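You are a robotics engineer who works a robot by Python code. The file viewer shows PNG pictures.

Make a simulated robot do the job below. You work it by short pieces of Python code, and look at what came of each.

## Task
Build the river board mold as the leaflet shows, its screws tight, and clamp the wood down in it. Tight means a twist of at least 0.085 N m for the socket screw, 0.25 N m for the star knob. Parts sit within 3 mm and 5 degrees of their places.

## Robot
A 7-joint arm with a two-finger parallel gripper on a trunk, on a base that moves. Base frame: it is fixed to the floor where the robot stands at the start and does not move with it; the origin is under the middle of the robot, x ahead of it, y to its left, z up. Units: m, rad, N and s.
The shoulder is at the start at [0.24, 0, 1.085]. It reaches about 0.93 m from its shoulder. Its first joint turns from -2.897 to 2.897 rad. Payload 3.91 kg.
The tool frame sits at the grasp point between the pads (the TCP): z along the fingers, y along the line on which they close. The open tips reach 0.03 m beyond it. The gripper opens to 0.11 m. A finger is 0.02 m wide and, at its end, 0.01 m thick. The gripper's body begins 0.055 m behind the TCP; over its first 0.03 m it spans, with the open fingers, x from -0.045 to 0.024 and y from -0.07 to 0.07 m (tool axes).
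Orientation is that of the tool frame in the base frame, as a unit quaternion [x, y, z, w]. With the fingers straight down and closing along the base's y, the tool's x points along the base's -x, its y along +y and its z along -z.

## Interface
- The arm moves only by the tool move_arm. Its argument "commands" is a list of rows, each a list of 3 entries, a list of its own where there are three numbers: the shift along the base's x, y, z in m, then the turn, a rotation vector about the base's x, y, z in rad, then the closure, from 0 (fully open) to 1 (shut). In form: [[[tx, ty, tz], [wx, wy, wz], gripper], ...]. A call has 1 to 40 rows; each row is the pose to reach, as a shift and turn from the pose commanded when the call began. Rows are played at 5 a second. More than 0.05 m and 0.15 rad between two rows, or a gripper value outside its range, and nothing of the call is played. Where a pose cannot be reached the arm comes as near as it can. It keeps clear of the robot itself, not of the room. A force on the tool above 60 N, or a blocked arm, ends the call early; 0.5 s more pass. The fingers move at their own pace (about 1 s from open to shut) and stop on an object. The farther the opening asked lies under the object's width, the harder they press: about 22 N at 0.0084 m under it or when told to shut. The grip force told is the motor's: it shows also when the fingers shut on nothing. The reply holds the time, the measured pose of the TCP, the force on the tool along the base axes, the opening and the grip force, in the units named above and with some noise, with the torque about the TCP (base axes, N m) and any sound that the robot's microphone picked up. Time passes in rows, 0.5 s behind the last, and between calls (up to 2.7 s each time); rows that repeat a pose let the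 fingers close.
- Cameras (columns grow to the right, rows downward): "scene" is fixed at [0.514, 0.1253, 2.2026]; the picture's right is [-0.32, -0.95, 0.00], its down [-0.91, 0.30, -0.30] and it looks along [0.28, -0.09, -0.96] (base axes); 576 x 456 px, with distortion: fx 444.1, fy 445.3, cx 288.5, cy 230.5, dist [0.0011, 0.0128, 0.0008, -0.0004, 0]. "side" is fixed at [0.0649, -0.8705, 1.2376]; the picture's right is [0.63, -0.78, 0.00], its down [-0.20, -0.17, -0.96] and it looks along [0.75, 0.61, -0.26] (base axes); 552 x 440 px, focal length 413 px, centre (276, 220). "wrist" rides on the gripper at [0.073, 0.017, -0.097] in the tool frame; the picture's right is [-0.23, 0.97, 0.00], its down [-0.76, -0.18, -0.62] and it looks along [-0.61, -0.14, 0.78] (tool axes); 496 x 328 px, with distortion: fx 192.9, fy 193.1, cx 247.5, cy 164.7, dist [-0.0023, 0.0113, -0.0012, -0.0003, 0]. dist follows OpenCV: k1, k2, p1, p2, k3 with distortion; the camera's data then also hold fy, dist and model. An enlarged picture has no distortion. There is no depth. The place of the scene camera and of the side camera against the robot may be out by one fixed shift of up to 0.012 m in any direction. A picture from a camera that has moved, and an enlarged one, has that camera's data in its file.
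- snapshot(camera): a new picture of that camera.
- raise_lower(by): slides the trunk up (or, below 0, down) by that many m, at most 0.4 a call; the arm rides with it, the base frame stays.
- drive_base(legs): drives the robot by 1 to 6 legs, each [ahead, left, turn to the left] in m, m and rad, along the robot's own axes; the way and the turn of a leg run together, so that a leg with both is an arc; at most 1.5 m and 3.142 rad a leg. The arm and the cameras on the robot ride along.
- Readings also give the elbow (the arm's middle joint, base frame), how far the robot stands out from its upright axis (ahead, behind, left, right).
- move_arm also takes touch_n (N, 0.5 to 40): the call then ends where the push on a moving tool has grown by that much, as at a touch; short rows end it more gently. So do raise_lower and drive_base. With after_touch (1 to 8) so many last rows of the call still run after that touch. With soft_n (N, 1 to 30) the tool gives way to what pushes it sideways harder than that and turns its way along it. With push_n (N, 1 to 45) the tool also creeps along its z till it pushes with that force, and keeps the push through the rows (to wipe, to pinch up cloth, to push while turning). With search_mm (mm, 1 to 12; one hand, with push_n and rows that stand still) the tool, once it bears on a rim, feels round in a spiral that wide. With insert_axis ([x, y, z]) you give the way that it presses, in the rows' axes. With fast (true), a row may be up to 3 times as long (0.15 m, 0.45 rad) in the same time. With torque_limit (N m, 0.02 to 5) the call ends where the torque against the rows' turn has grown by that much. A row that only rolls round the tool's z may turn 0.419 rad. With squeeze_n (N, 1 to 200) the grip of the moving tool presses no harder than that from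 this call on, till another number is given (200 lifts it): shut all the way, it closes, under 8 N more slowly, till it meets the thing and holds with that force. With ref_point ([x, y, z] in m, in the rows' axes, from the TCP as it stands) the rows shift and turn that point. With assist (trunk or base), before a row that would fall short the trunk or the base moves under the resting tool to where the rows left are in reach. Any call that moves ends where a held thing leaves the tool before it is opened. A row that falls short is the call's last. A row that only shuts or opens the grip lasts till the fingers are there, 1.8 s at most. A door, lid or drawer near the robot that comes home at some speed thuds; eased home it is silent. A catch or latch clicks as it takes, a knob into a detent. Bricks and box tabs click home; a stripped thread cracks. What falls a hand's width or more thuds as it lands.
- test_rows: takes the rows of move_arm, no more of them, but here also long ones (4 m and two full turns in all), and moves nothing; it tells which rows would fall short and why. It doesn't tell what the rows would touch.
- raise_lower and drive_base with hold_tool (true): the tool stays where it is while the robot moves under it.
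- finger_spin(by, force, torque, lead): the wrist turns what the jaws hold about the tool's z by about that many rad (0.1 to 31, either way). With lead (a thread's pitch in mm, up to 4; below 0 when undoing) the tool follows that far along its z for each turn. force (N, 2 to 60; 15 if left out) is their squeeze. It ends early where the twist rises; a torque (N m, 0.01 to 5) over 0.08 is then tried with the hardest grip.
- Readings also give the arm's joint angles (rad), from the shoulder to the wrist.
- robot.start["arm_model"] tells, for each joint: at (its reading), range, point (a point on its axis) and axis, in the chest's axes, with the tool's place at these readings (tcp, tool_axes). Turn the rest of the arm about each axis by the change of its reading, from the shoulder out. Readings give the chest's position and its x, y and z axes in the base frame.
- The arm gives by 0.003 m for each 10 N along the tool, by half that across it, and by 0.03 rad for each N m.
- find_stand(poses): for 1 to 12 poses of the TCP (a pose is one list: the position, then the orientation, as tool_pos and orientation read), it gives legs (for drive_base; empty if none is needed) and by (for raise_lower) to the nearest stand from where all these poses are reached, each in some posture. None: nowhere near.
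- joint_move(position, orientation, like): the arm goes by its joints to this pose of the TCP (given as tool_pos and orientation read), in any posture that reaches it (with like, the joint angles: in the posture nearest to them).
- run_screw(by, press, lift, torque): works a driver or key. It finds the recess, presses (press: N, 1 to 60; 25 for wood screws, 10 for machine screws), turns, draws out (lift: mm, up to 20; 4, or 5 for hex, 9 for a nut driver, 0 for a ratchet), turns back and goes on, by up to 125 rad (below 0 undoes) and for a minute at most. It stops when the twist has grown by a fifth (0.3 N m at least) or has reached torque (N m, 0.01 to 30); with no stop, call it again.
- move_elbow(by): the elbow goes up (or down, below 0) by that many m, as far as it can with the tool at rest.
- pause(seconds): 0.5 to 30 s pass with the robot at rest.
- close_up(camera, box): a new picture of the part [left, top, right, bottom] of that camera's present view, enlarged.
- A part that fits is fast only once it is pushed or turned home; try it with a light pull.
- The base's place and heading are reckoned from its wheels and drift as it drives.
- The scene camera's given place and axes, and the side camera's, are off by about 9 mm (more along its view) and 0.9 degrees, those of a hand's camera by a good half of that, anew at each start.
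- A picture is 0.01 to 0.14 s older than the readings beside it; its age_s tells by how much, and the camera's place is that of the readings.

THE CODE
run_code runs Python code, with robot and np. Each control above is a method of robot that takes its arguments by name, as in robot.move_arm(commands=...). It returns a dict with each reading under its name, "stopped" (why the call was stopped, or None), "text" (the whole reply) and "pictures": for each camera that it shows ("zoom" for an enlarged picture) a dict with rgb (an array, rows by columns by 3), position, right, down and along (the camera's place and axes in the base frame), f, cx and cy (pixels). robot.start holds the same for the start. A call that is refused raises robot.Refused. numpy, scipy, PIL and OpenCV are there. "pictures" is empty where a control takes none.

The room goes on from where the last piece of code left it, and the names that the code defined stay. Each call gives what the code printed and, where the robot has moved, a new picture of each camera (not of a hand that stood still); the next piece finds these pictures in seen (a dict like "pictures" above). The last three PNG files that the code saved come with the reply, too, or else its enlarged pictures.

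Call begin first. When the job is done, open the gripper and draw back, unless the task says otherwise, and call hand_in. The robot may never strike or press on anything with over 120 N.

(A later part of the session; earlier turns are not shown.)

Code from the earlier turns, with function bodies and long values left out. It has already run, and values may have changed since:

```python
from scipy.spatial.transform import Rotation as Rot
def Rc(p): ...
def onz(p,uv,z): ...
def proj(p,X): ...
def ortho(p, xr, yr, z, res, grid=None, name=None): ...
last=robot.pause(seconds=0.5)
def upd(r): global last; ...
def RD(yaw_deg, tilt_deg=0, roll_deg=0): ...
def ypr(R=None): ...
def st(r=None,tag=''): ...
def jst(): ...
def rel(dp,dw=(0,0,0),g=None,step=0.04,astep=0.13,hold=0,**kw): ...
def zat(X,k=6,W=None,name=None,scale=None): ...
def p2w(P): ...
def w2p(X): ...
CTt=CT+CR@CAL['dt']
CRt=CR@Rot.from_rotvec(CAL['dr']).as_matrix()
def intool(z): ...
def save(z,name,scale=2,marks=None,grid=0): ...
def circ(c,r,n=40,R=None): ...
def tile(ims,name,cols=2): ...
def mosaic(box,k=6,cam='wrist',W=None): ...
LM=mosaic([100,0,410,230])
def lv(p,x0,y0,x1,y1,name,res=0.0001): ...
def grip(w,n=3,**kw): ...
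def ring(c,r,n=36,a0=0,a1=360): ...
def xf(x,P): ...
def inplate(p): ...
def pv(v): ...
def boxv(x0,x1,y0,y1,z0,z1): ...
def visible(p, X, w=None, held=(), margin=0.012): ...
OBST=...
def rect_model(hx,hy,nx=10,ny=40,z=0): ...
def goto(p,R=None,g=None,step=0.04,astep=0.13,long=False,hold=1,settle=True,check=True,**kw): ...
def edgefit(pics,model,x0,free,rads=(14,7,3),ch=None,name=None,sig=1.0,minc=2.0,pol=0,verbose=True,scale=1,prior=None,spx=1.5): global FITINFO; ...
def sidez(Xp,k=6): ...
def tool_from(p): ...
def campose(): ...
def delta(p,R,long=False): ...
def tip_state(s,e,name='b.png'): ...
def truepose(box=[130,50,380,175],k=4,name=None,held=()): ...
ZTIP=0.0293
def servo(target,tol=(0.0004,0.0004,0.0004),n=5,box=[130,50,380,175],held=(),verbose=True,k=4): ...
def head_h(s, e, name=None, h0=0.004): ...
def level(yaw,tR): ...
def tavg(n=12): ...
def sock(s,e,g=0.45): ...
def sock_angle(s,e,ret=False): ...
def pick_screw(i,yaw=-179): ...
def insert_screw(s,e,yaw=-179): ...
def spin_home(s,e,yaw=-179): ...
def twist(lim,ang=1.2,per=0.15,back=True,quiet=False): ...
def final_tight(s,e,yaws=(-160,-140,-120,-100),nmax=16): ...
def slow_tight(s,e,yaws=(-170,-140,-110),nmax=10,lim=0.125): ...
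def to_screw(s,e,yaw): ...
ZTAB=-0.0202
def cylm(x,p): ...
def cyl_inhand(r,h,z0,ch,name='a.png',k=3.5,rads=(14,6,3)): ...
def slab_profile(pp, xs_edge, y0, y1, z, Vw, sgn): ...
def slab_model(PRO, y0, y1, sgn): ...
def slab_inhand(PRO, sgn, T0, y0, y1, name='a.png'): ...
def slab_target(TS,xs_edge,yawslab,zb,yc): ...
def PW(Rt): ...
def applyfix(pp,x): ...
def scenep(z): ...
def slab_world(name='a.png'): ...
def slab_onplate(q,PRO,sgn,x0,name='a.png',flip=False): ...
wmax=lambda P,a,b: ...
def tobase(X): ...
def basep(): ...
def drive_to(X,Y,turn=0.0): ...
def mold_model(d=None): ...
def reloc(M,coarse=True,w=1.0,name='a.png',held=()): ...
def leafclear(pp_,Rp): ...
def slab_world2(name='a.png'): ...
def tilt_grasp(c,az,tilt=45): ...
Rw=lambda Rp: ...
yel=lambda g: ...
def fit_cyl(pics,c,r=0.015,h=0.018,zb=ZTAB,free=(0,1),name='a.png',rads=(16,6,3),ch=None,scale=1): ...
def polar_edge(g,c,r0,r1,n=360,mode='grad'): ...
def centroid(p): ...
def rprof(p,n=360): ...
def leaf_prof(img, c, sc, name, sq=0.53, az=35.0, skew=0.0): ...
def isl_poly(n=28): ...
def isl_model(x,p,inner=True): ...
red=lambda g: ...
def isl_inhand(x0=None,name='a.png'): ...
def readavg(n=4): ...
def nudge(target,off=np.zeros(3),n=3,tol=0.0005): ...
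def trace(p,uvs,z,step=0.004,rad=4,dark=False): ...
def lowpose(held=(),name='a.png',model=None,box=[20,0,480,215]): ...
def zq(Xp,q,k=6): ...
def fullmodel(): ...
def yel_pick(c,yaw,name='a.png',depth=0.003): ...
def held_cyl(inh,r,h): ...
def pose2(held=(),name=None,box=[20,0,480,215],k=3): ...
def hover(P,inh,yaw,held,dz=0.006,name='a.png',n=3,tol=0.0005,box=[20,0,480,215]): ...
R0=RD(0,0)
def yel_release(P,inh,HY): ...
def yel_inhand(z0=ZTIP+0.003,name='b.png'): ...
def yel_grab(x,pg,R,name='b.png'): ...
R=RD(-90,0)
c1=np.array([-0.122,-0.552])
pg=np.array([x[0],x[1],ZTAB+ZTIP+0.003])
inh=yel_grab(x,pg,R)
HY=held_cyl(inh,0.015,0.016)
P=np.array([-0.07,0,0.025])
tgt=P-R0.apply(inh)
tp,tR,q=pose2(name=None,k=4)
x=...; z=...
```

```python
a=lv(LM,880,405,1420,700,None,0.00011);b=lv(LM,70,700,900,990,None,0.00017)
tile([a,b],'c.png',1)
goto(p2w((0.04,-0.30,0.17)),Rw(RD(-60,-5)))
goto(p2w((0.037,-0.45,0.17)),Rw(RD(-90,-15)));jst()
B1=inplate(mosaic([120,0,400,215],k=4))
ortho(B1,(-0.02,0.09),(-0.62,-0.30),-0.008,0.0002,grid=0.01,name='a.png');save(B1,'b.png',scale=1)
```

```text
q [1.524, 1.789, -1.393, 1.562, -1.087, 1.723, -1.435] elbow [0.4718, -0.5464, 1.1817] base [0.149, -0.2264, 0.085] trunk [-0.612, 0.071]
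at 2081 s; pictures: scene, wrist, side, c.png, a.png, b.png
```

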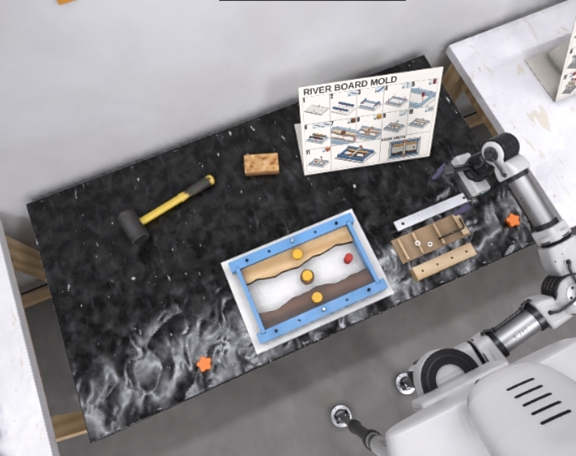

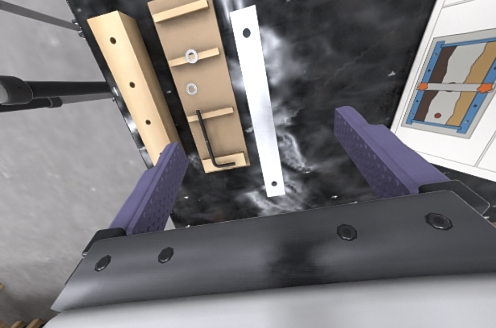

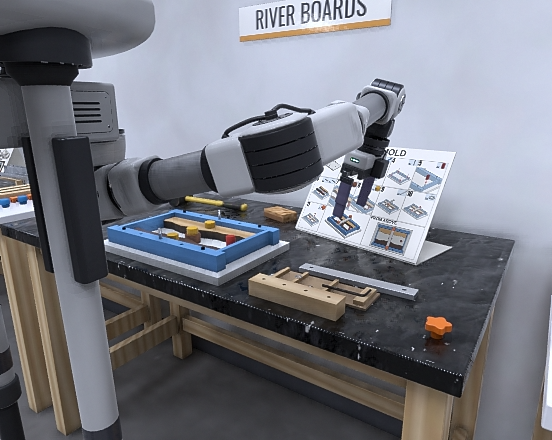

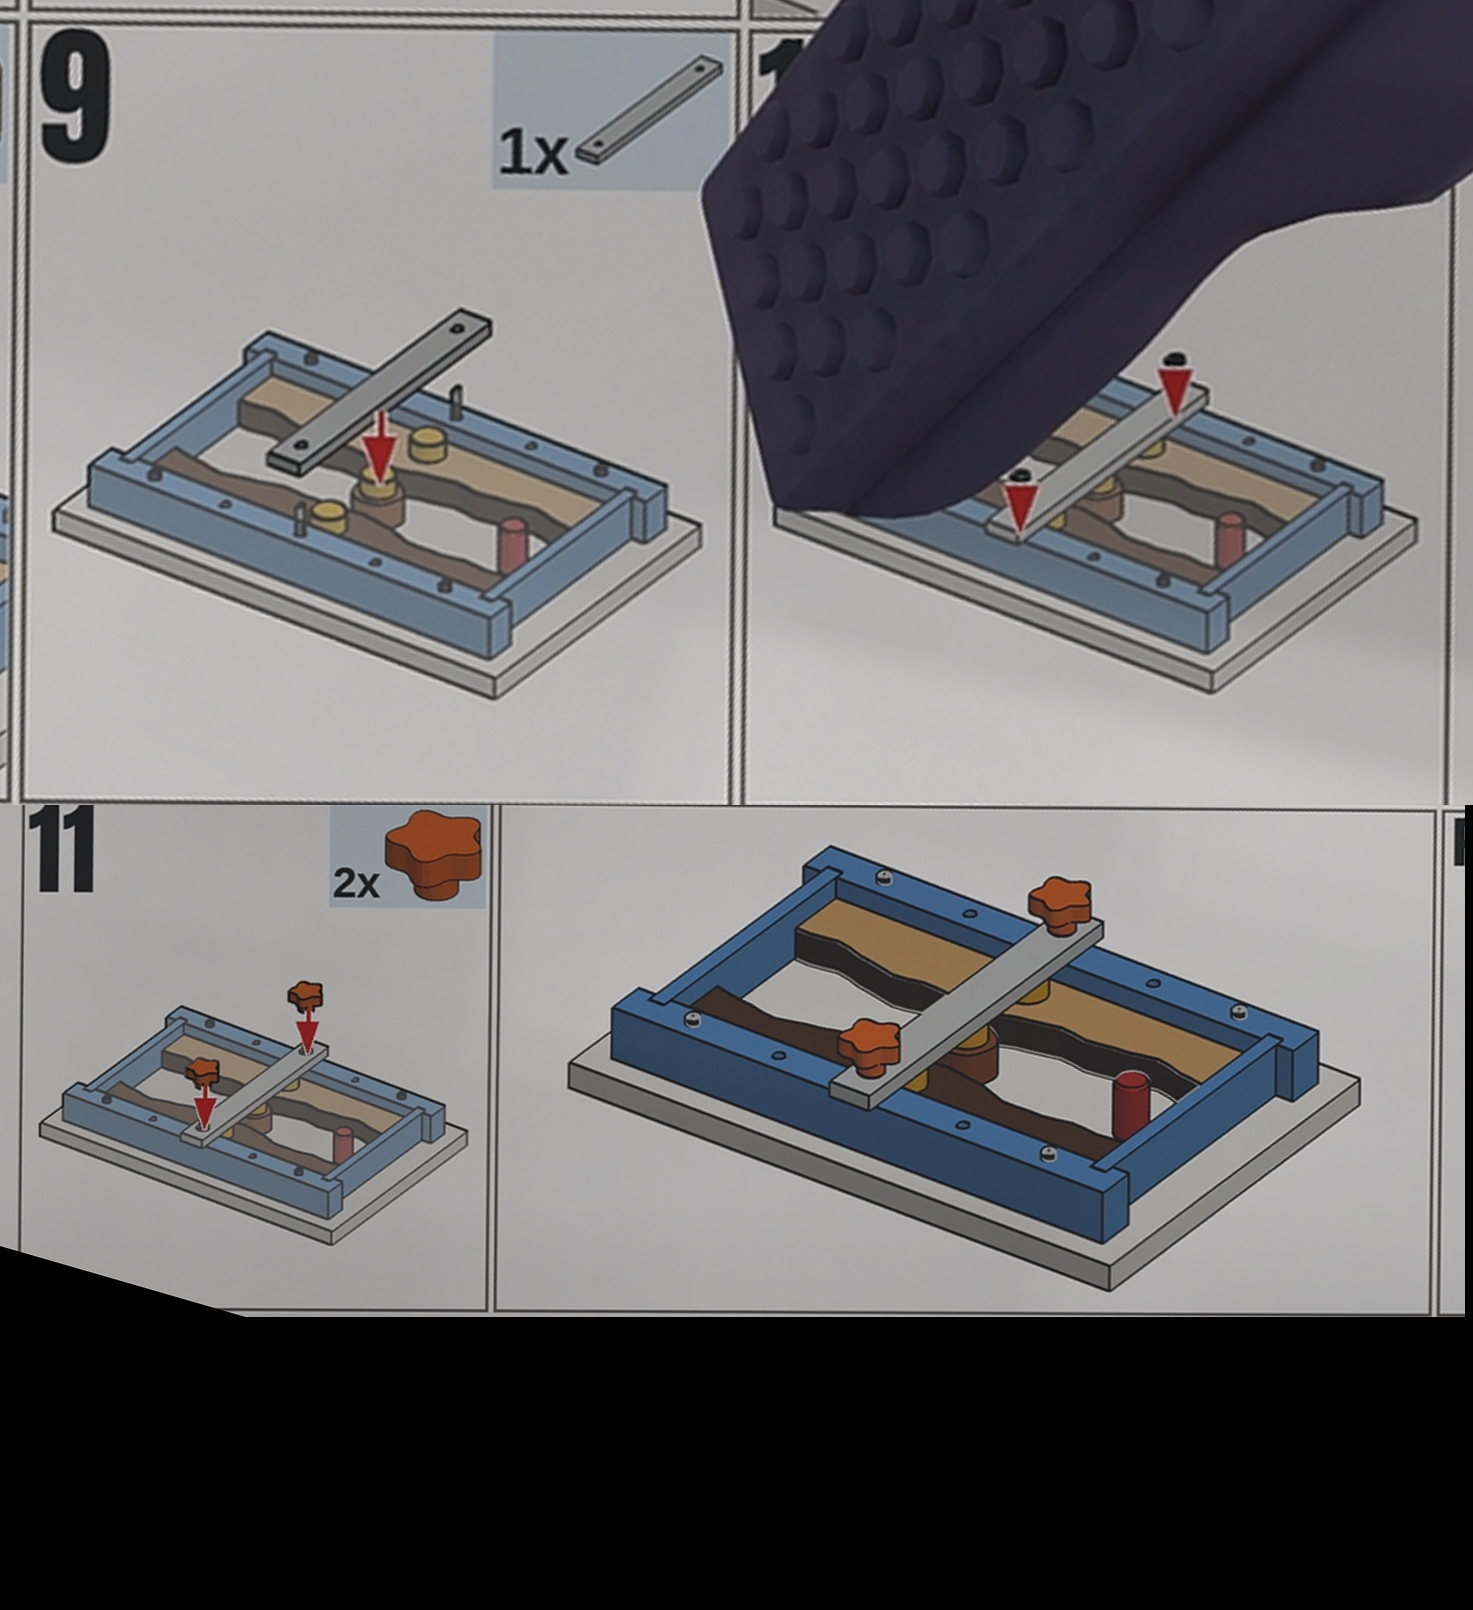

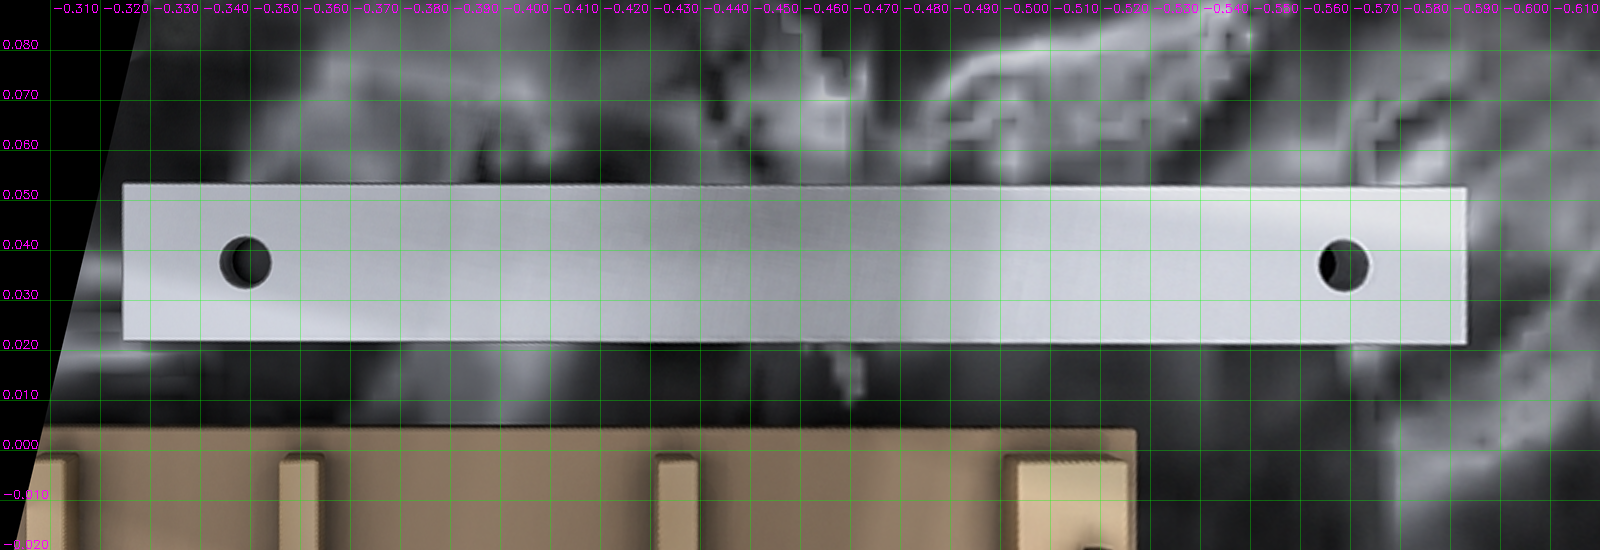

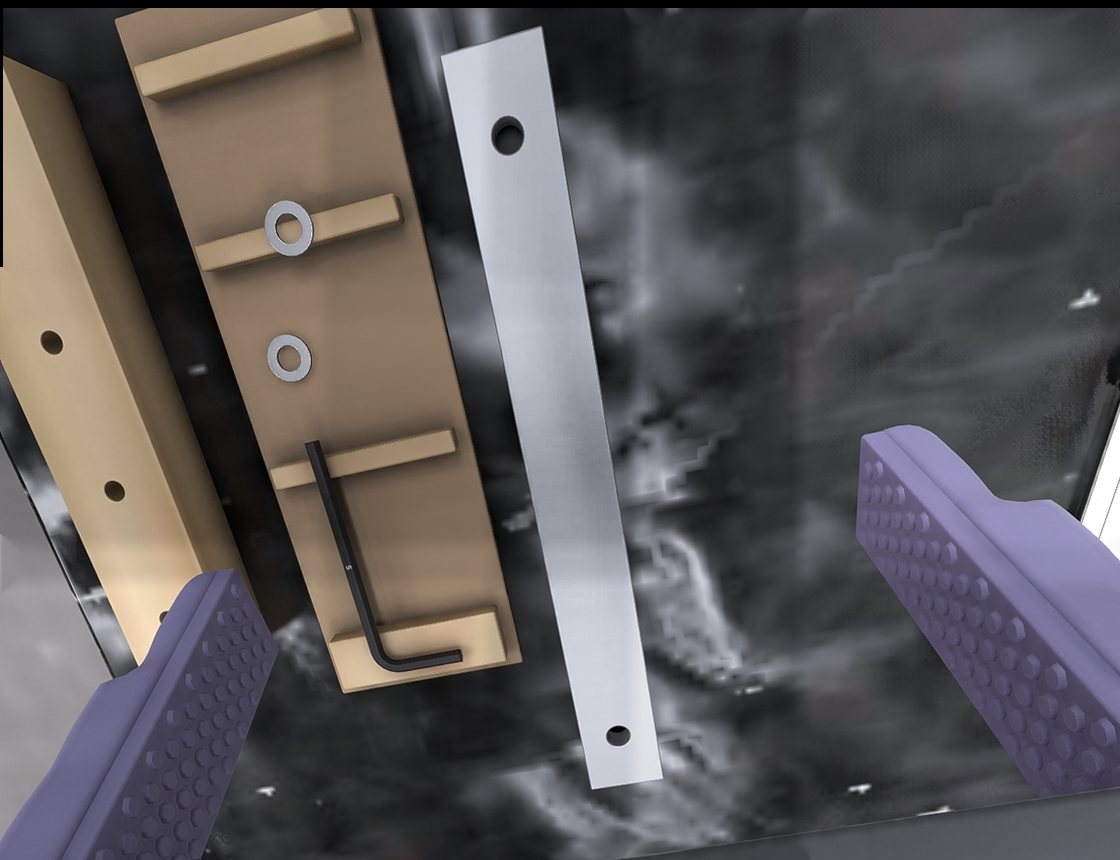

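```python
def bar_top(x=None,p=None,hw=0.01575,hl=0.1343,hr=0.00515):
    if x is not None and len(x)>6: hw,hl,hr=x[6:9]
    return np.r_[rect_model(hw,hl,6,30),ring((0,0.11,0),hr,16),ring((0,-0.11,0),hr,16)]
xb=edgefit(B1,bar_top,[0.0373,-0.459,-0.0082,0,0,0,0.01575,0.1343,0.00515],[0,1,2,5,6,7,8],rads=(8,4,3))
yb=np.degrees(xb[5]);Rb=RD(-90+yb,0)
goto(p2w((xb[0],xb[1],0.075)),Rw(Rb),g=1-0.039/0.11);st()
B2=inplate(mosaic([150,0,370,215],k=4))
mb=bar_top(xb);m=mb[visible(B2,xf(xb,mb[:,:3]))]
x2=edgefit(B2,m,xb[:6],[0,1,2,5],rads=(14,6,3),name='a.png',prior=[0.003,0.003,0.001,0.01,0.01,0.01])
print(tool_from(B2)[0],ypr(tool_from(B2)[1]))
```

```text
fit n 104 inl 104 med 0.22 t mm [  37.27 -458.9    -8.43] rot deg [ 0.    0.   -0.15] extra [ 15.69 134.52   5.12] sd [0.07 0.11 0.41 0.81 0.08 0.23 0.1 ]
 t 2083.0 pos [0.8266, -0.48, 0.9557] ypr [-86.27   0.08   0.08] F [0.3, -0.29, -0.12] T [0.0, 0.02, 0.01] open 0.0391 gf 0.1 | stop: None 
fit n 65 inl 65 med 0.26 t mm [  37.59 -461.17   -8.13] rot deg [ 0.   0.  -0.2] extra [] sd [0.09 0.66 0.58 0.99]
[ 0.0386 -0.4613  0.0747] [-90.2649   0.1273   0.2944]
at 2083 s; pictures: scene, wrist, side, a.png
```

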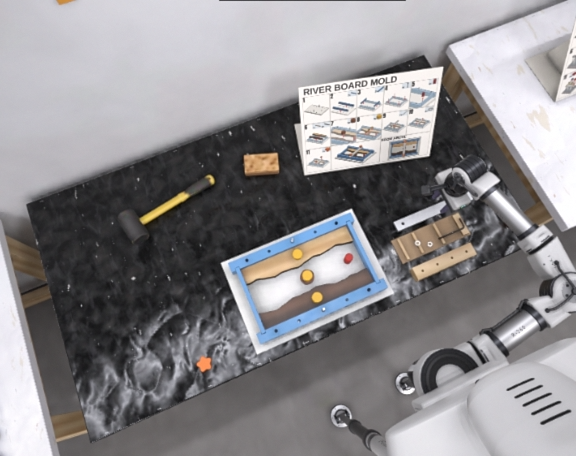

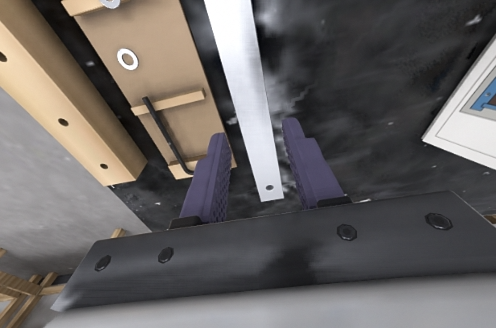

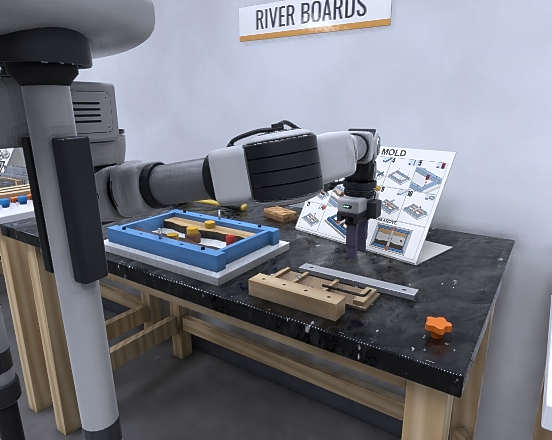

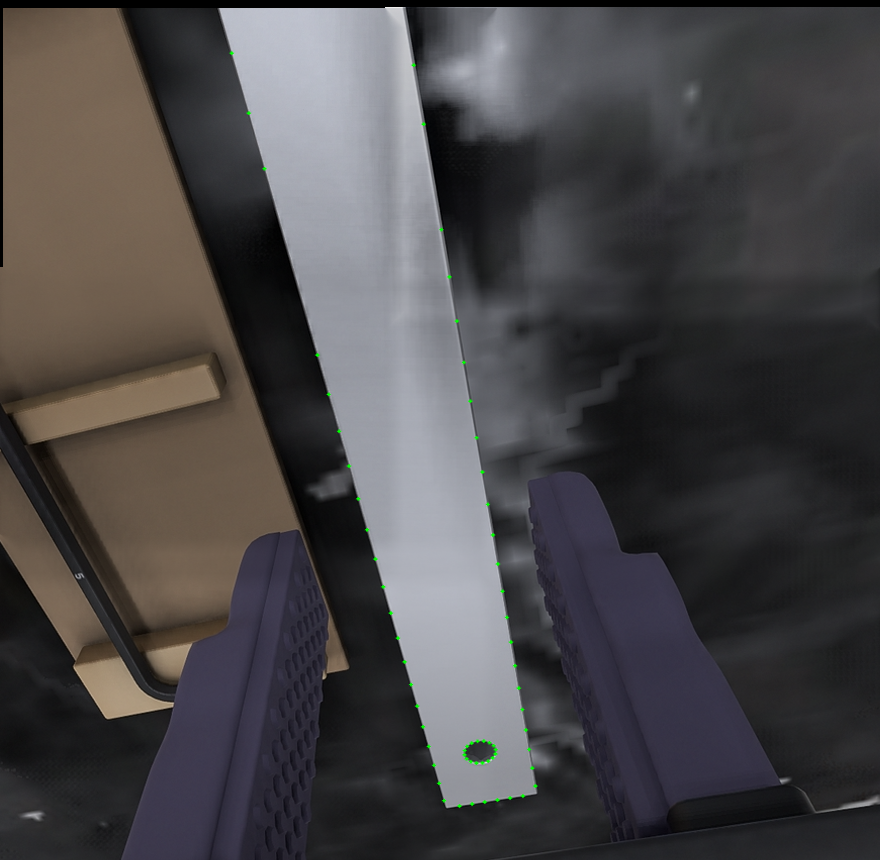

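```python
wmod=lambda x,p=None:np.r_[ring((0,0,0),x[6],24),ring((0,0,0),x[7],16)]
xw1=edgefit(B1,wmod,[*onz(B1,(289,358),-0.0126),0,0,0,0.008,0.0042],[0,1,6,7],rads=(6,3))
xw2=edgefit(B1,wmod,[*onz(B1,(289,228),-0.001),0,0,0,0.008,0.0042],[0,1,6,7],rads=(6,3))
RG=np.r_[trace(B1,[(335,454),(450,429)],-0.0026,rad=3),trace(B1,[(340,472),(452,448)],-0.0026,rad=3)];print(RG[[0,-1],:3])
def xfm(x,m): return np.c_[xf(x,m[:,:3]),Rot.from_euler('xyz',x[3:6]).apply(m[:,3:])]
TRAYM=np.r_[xfm(xb,mb),xfm(xw1,wmod(xw1)),RG[:len(RG)//2]]
def modelpose(model,held=(),name='a.png',box=[20,0,480,215],k=3,rads=(14,5,3)):
    M=mosaic(box,k=k);pp=inplate(M);m=model
    m=m[visible(pp,m[:,:3],held=held)];c0,R0_=tool_from(pp);mm=m.copy();mm[:,:3]-=c0
    x=edgefit(pp,mm,np.r_[c0,0,0,0],range(6),rads=rads,name=name,prior=(0.0015,0.0015,0.001,0.0015,0.0015,0.0015),verbose=False)
    Rx=Rot.from_euler('xyz',x[3:6]);cp=Rx.inv().apply(pp['position']-x[:3])+c0;cR=Rx.inv().as_matrix()@Rc(pp)
    tR=Rot.from_matrix(cR@CRt.T);tp=cp-tR.apply(CTt);print('pic pose',c0*1e3,'fit',tp*1e3,ypr(tR).round(2),FITINFO['inl'],FITINFO['n'],(FITINFO['sd']*1e3).round(2))
    q=dict(pp);q.update(position=cp,right=cR[:,0],down=cR[:,1],along=cR[:,2])
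    return tp,tR,q
tp,tR,q=modelpose(TRAYM,box=[60,0,370,215],k=4,name=None)
pg=np.array([xb[0],xb[1],ZTAB+ZTIP+0.002])
rel(pv(pg+(0,0,0.016)-tp),step=0.015,hold=1,touch_n=4);upd(robot.pause(seconds=0.5))
tp,tR,q=modelpose(TRAYM,box=[20,0,370,215],k=4)
```

```text
fit n 40 inl 40 med 0.12 t mm [ -53.94 -396.05  -12.6 ] rot deg [0. 0. 0.] extra [7.84 4.43] sd [0.13 0.12 0.11 0.13]
fit n 40 inl 40 med 0.18 t mm [ -37.05 -358.99   -1.  ] rot deg [0. 0. 0.] extra [7.88 4.38] sd [0.12 0.1  0.1  0.12]
[[-0.038  -0.4311 -0.0026]
 [-0.0085 -0.4386 -0.0026]]
pic pose [  38.6484 -461.3304   74.6695] fit [  38.4187 -458.7943   74.8799] [-90.24   0.06   0.27] 108 111 [0.14 0.16 0.18 1.23 1.39 0.76]
pic pose [  37.0038 -461.0477   27.0366] fit [  36.9199 -460.2985   27.1612] [-90.21   0.05   0.12] 71 75 [0.08 0.13 0.23 1.45 1.42 0.98]
at 2086 s; pictures: scene, wrist, side, a.png
```

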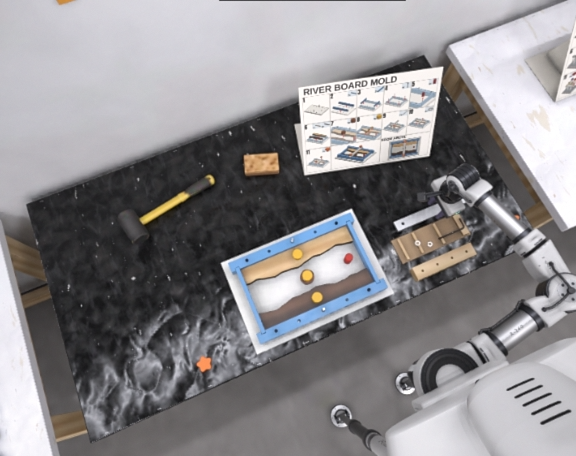

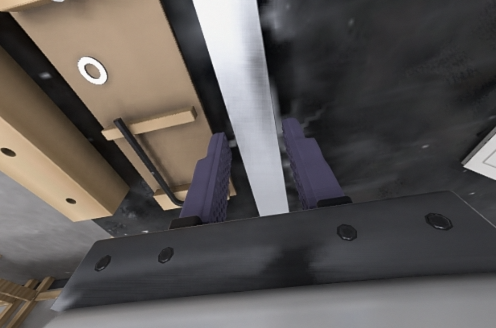

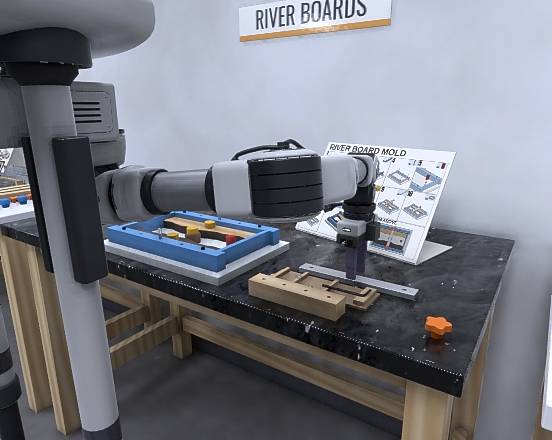

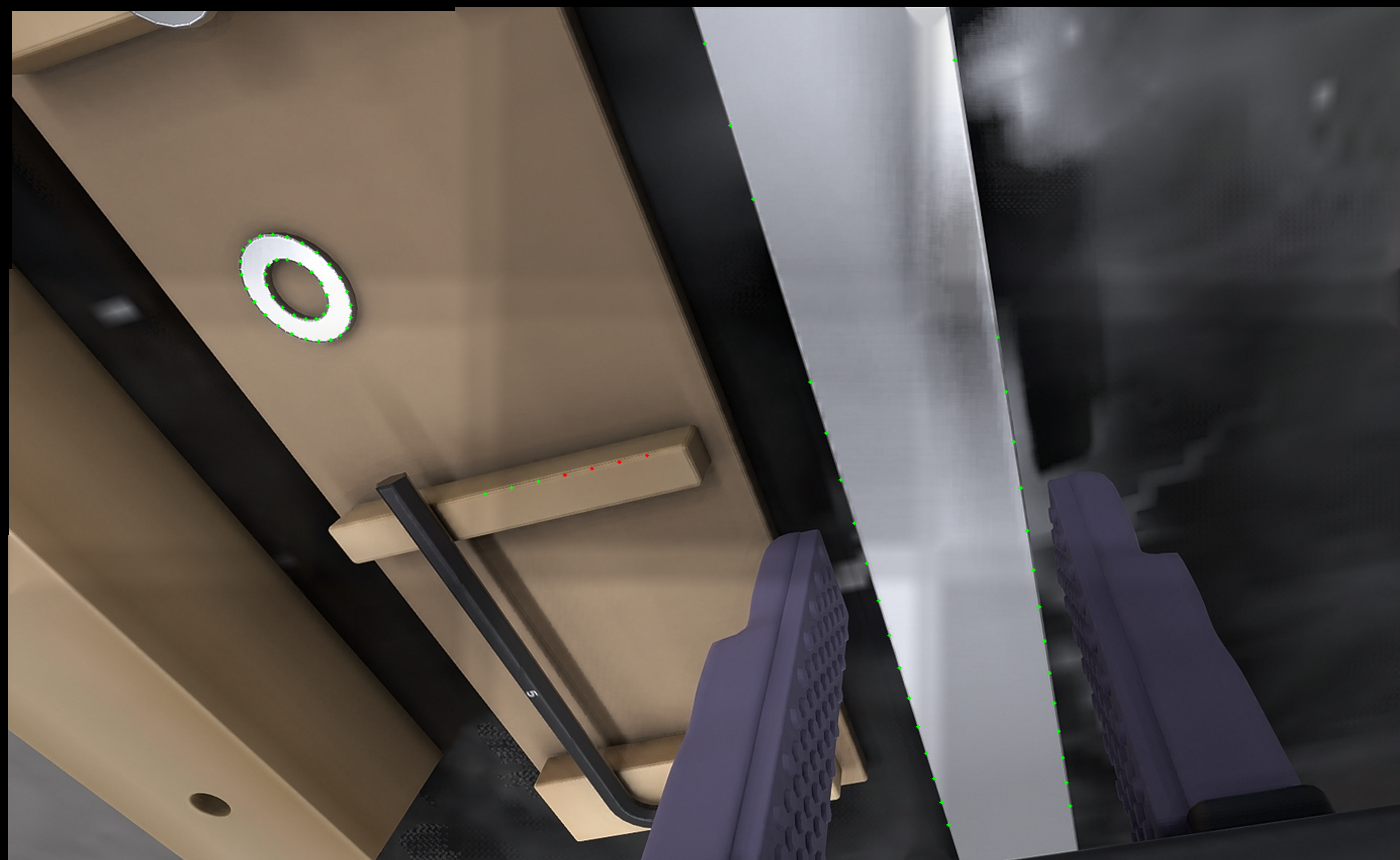

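```python
rel(pv(pg+(0.0004,0,0)-tp),step=0.004,hold=1,touch_n=4);upd(robot.pause(seconds=0.5));st()
tp,tR,q=modelpose(TRAYM,box=[20,0,370,215],k=4,name=None)
grip(0.035,3);grip(0.0,5,squeeze_n=200);st()
TR2=np.r_[xfm(xw1,wmod(xw1)),RG[:len(RG)//2],xfm(xb,mb)]
tp,tR,q=modelpose(TR2,box=[20,0,370,215],k=4,name='a.png')
inb=tR.inv().apply(xb[:3]-tp);Rinb=tR.inv()*Rot.from_euler('xyz',xb[3:6]);print('bar top centre in tool',inb*1e3,Rinb.as_euler('xyz',degrees=True))
rel((0,0,0.02),step=0.004,hold=3);upd(robot.pause(seconds=1));st()
save(sidez((0.037,-0.46,0.01),3),'b.png',scale=2)
```

```text
t 2087.9 pos [0.824, -0.4789, 0.892] ypr [-86.27   0.08   0.08] F [-0.31, 0.41, -0.28] T [0.02, 0.02, -0.01] open 0.0391 gf 0.0 | stop: None 
pic pose [  38.1939 -458.6878   10.821 ] fit [  37.4623 -457.2871   11.5838] [-90.17   0.15   0.24] 56 70 [0.08 0.13 0.22 1.46 1.42 1.09]
 t 2090.6 pos [0.8239, -0.4788, 0.8919] ypr [-86.27  -0.     0.  ] F [-0.46, 0.15, 0.04] T [0.0, -0.01, -0.01] open 0.0317 gf 22.0 | stop: None 
pic pose [  38.0831 -458.6633   10.8097] fit [  37.4269 -457.2562   11.6406] [-90.16   0.14   0.23] 51 63 [0.11 0.12 0.25 1.47 1.45 1.13]
bar top centre in tool [-1.5958 -0.2313 20.0687] [-179.8632   -0.2315   89.9836]
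 t 2093.3 pos [0.8241, -0.4793, 0.9137] ypr [-86.27  -0.     0.  ] F [-0.14, -0.05, -2.61] T [-0.02, 0.02, -0.02] open 0.0317 gf 22.0 | stop: None
at 2093 s; pictures: scene, wrist, side, a.png, b.png
```

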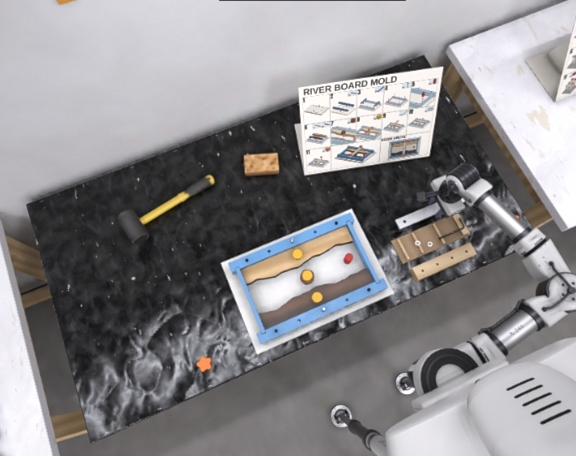

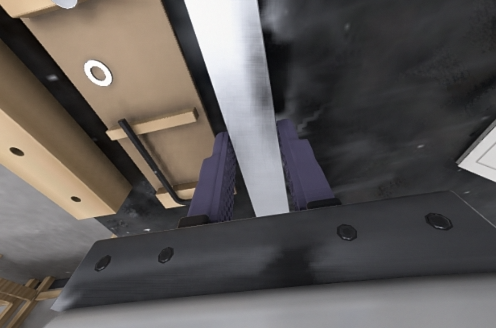

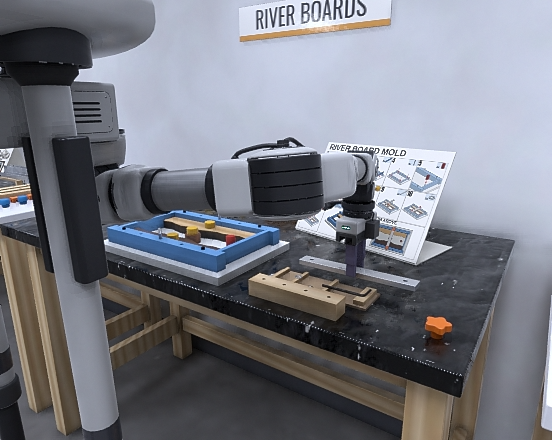

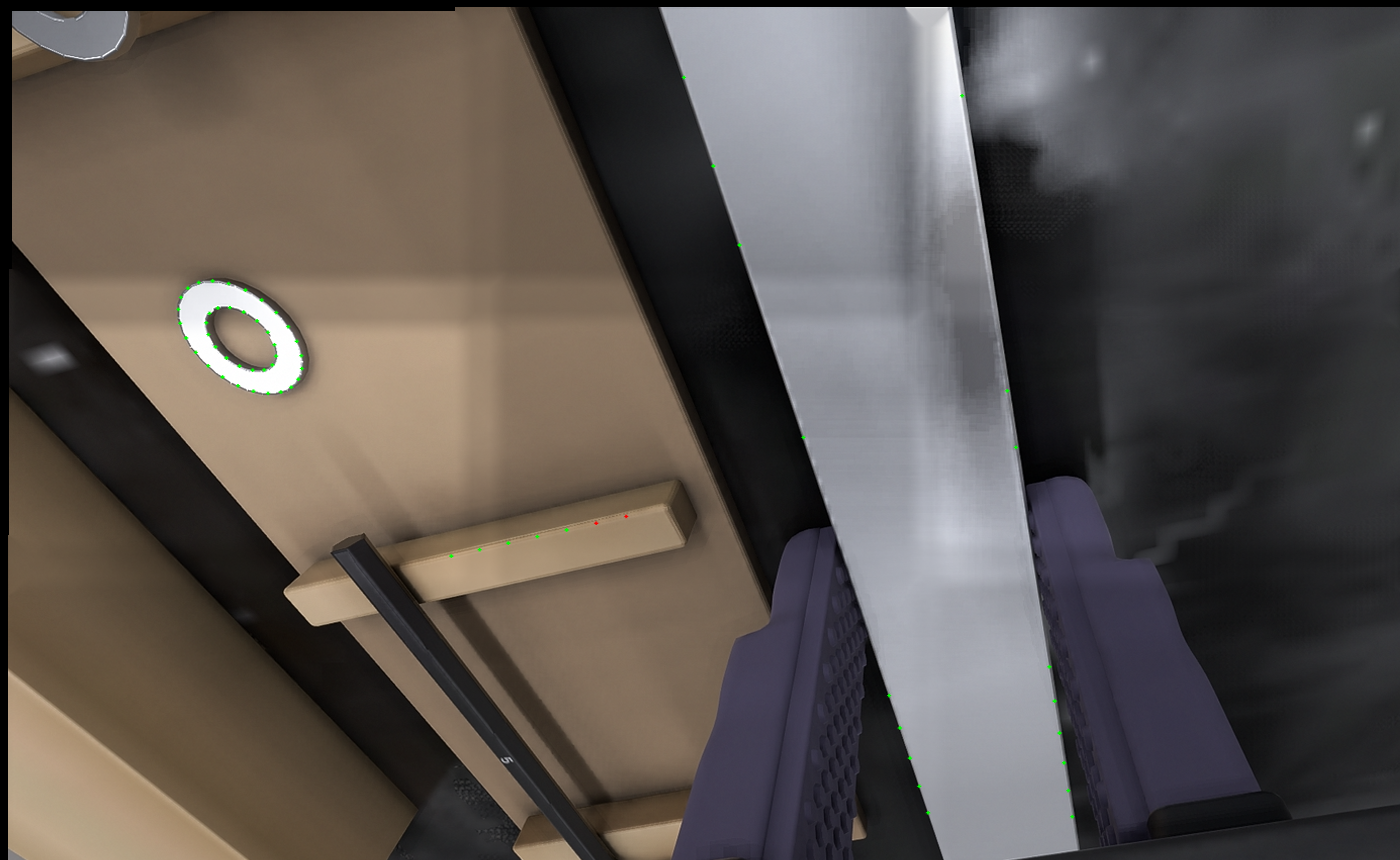

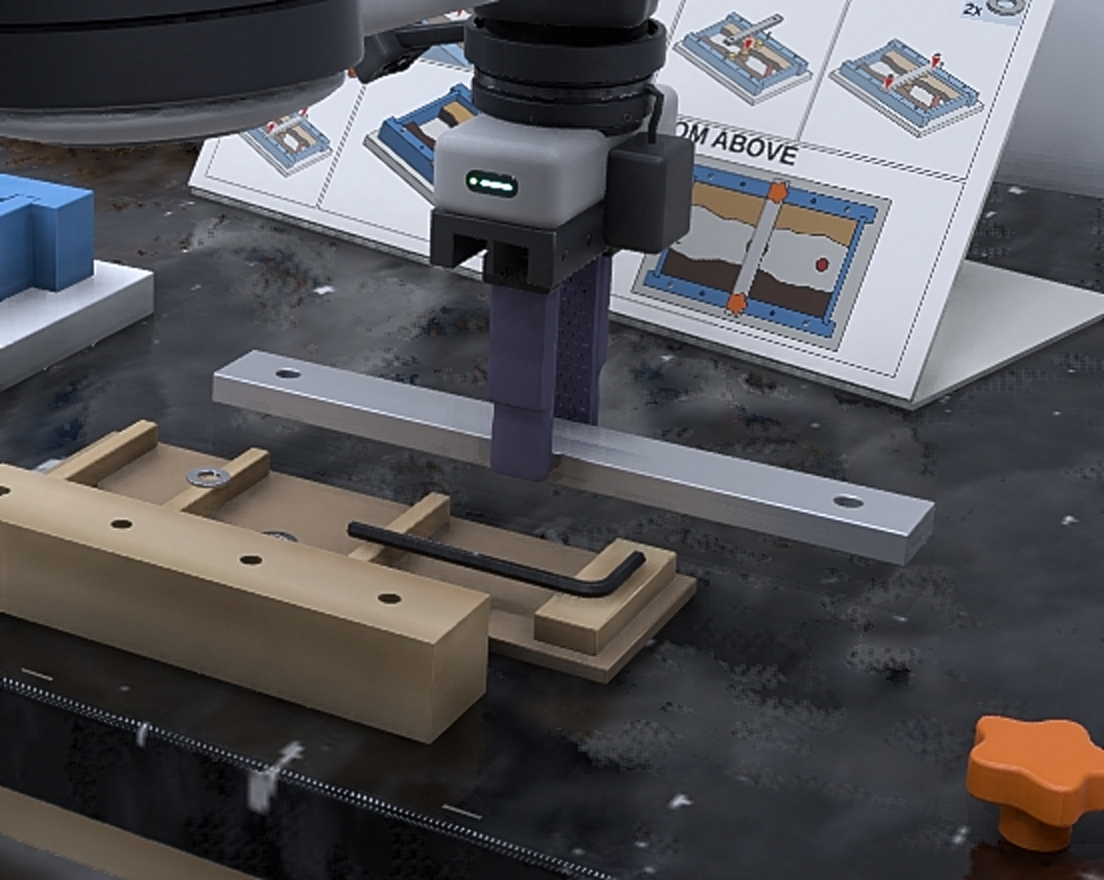

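```python
goto(p2w((0.037,-0.459,0.16)),step=0.02)
goto(p2w((0.02,-0.20,0.17)),Rw(RD(-60,0)),step=0.025,astep=0.08)
goto(p2w((0.0,0.0,0.16)),Rw(RD(0,0)),step=0.025,astep=0.08);st()
def bar_inhand(name='b.png'):
    z=intool(mosaic([170,0,330,215],k=4))
    x0=np.r_[inb,Rinb.as_euler('xyz')];m=rect_model(xb[6],xb[7],6,90);m=m[visible(z,xf(x0,m[:,:3]),margin=0.006)]
    return edgefit(z,m,x0,[1,2,3,4,5],rads=(10,4,3),name=name,prior=[0.001,0.001,0.001,0.02,0.02,0.02])
xi=bar_inhand()
HB=[xf(xi,boxv(-0.0165,0.0165,-0.136,0.136,-0.0125,0.0005))];HB=[HB[0][:]]
Rinb=Rot.from_euler('xyz',xi[3:6]);inb=xi[:3].copy()
tgt=np.array([0,0,0.068+0.012+0.010])-R0.apply(inb)
goto(p2w(tgt),Rw(R0),step=0.012,touch_n=4);st()
def held_bar():
    # clip to the part in front of the camera
    return [xf(xi,boxv(-0.0165,0.0165,-0.136,0.136,-0.0125,0.0005))*np.array([1,1,1])]
def bar_state(name='a.png'):
    V=HB[0].copy();V[:,0]=V[:,0].clip(-0.14,0.10)
    tp,tR,q=pose2([V],name)
    c=tp+tR.apply(inb);Rb_=tR*Rinb
    hs=[c+Rb_.apply((0,s*0.11,-0.012)) for s in (1,-1)]
    print('hole bottoms',(hs[0]*1e3).round(2),(hs[1]*1e3).round(2),'rot',Rb_.as_euler('xyz',degrees=True).round(2),FITINFO['inl'],FITINFO['n'],(FITINFO['sd']*1e3).round(2))
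    return c,Rb_,hs
c,Rb_,hs=bar_state()
def bar_side(c,Rb_,name='c.png'):
    x0=np.r_[c,Rb_.as_euler('xyz')];ims=[]
    for s in (1,-1):
        z=sidez(hs[0 if s>0 else 1]+(0,0,-0.003),6)
        mk=[xf(x0,circ((0,s*0.11,0),xb[8])),xf(x0,np.array([[-xb[6],s*0.08,0],[-xb[6],s*xb[7],0],[xb[6],s*xb[7],0],[xb[6],s*0.08,0]])),xf(x0,np.array([[-xb[6],s*0.08,-.012],[-xb[6],s*xb[7],-.012],[xb[6],s*xb[7],-.012],[xb[6],s*0.08,-.012]]))]
        mk+=[circ((X,0,zz),0.004) for X in (-0.11,0.11) for zz in (0.04,0.067)]
        im=save(z,None,scale=4,marks=mk);u,v=proj(z,hs[0 if s>0 else 1])[0]*4;u=int(u);v=int(v)
        ims.append(im[max(0,v-330):v+470,max(0,u-400):u+400])
    tile(ims,name,2)
bar_side(c,Rb_)
```

```text
t 2102.5 pos [0.7552, -0.0258, 1.0417] ypr [ 3.9  -0.11  0.  ] F [-0.14, 0.1, -2.85] T [-0.03, 0.01, 0.04] open 0.0317 gf 21.7 | stop: None 
fit n 78 inl 68 med 0.37 t mm [-1.6  -0.07 19.05] rot deg [-180.6    -0.46   89.79] extra [] sd [ 0.05  0.32  5.11 19.65  0.85]
 t 2105.5 pos [0.7529, -0.0226, 0.9892] ypr [ 3.9   0.23 -0.01] F [-0.52, 0.16, -2.9] T [0.0, 0.01, -0.01] open 0.0317 gf 21.8 | stop: None 
hole bottoms [-109.78    2.08   76.63] [110.2    3.36  79.44] rot [-0.73  0.51 90.33] 111 117 [0.12 0.29 0.18 0.91 1.35 0.58]
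at 2106 s; pictures: scene, wrist, side, b.png, a.png, c.png
```

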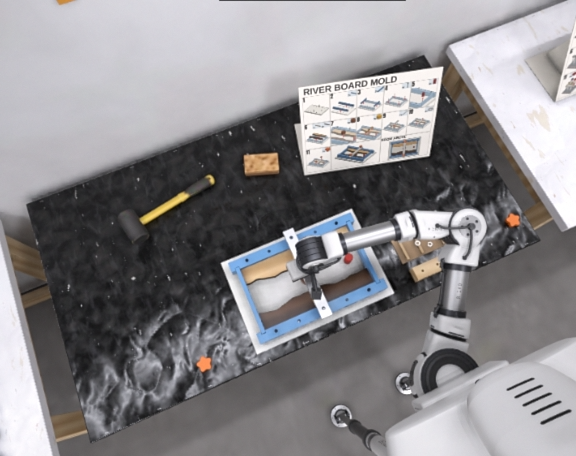

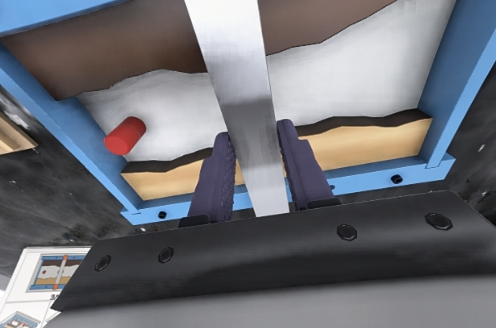

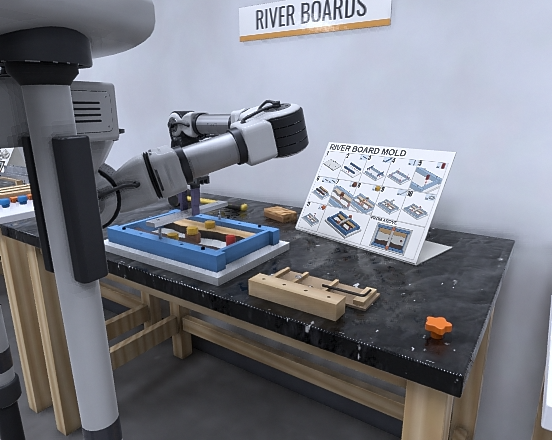

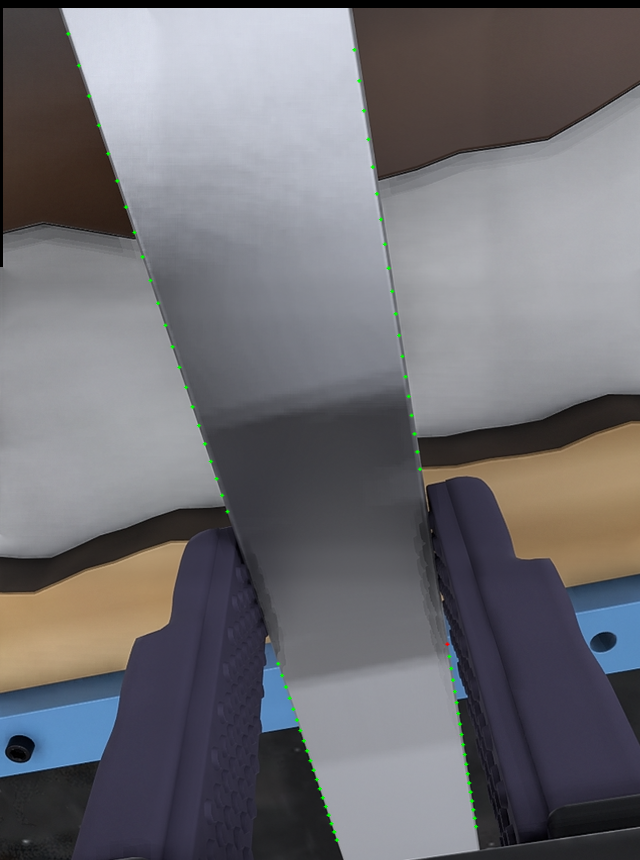

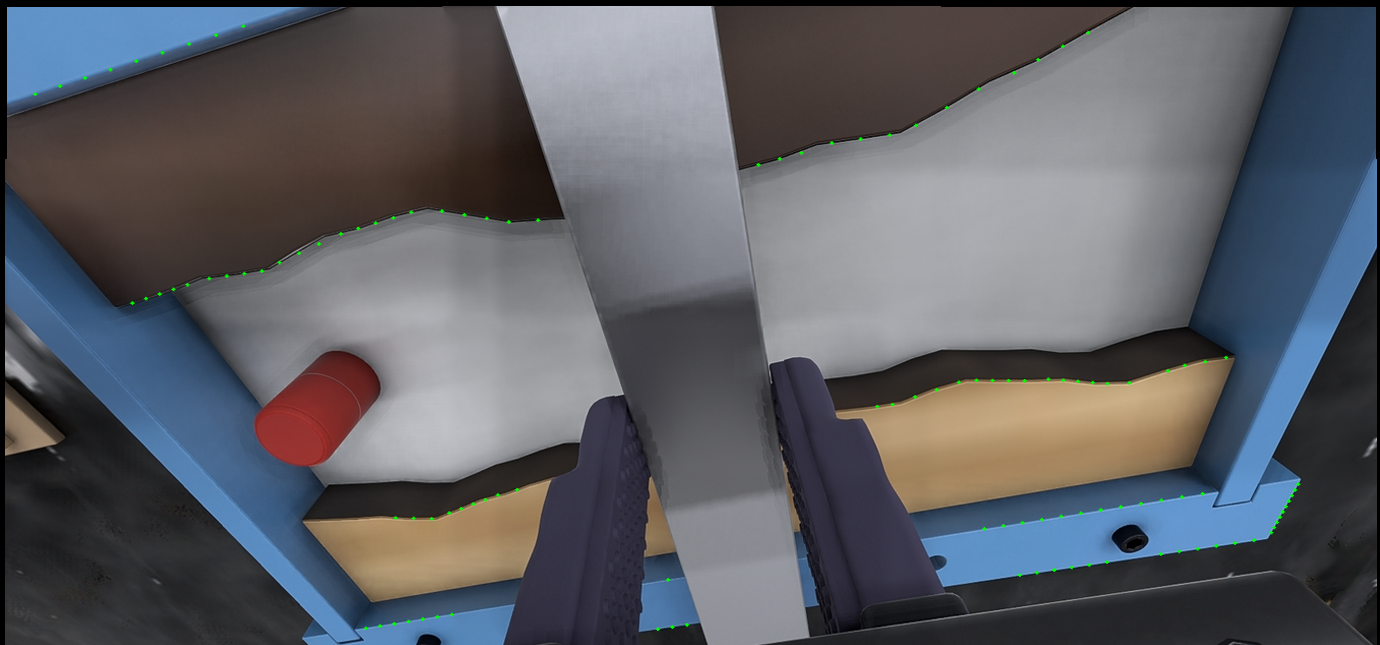

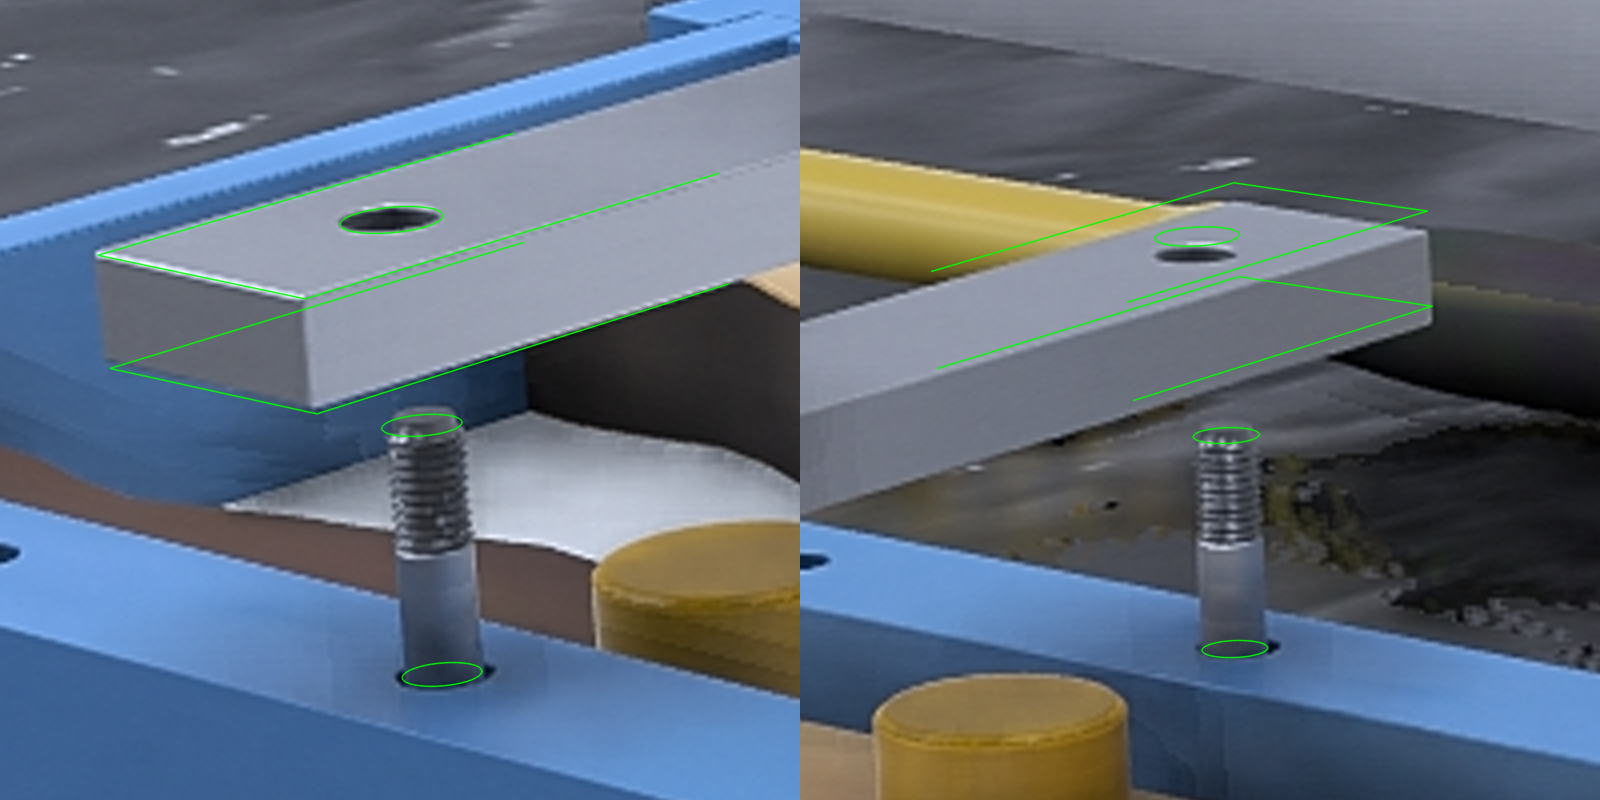

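```python
z=intool(mosaic([170,0,330,215],k=4))
x0=np.r_[-0.0016,-0.0001,0.0198,np.radians([-179.9,-0.2,89.9])];m=rect_model(xb[6]+0.0001,xb[7],6,90);m=m[visible(z,xf(x0,m[:,:3]),margin=0.006)]
xi=edgefit(z,m,x0,[1,5],rads=(10,4,3))
Rinb=Rot.from_euler('xyz',xi[3:6]);inb=xi[:3].copy()
for i in range(4):
    c,Rb_,hs=bar_state(None)
    e=np.array([0,0,0.072])-(hs[0]+hs[1])/2;ey=-(hs[1][1]-hs[0][1])/0.22
    if max(abs(hs[0][1]),abs(hs[1][1]))<0.0006 and abs(e[0])<0.0005 and abs(e[2])<0.0015: break
    g_=1 if i==0 else 0.7
    rel(pv(e*g_),(0,0,ey*g_),hold=1,touch_n=4);upd(robot.pause(seconds=0.5))
else: c,Rb_,hs=bar_state(None)
bar_side(c,Rb_);st()
```

```text
fit n 77 inl 68 med 0.52 t mm [-1.6  -0.13 19.8 ] rot deg [-179.9    -0.2    89.85] extra [] sd [0.04 0.86]
hole bottoms [-109.93    2.21   77.22] [110.06   3.24  77.35] rot [-0.03  0.26 90.27] 110 117 [0.12 0.29 0.18 0.9  1.35 0.58]
hole bottoms [-111.      0.29   70.77] [109.    -0.67  71.39] rot [-0.16  0.28 89.75] 102 104 [0.11 0.29 0.18 0.96 1.37 0.56]
hole bottoms [-109.5     1.07   72.01] [110.5    0.01  72.45] rot [-0.11  0.31 89.72] 102 104 [0.12 0.3  0.18 0.96 1.38 0.59]
hole bottoms [-109.75   -0.85   72.33] [110.25   0.1   72.45] rot [-0.03  0.29 90.25] 96 100 [0.11 0.29 0.18 0.97 1.38 0.56]
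hole bottoms [-110.63   -0.52   71.19] [109.37   0.44  71.59] rot [-0.11  0.28 90.25] 98 100 [0.11 0.29 0.18 0.96 1.38 0.55]
 t 2110.2 pos [0.7532, -0.026, 0.9837] ypr [ 4.01  0.23 -0.12] F [-0.21, 0.18, -2.47] T [-0.01, -0.04, 0.05] open 0.0317 gf 22.1 | stop: None
at 2110 s; pictures: scene, wrist, side, c.png
```

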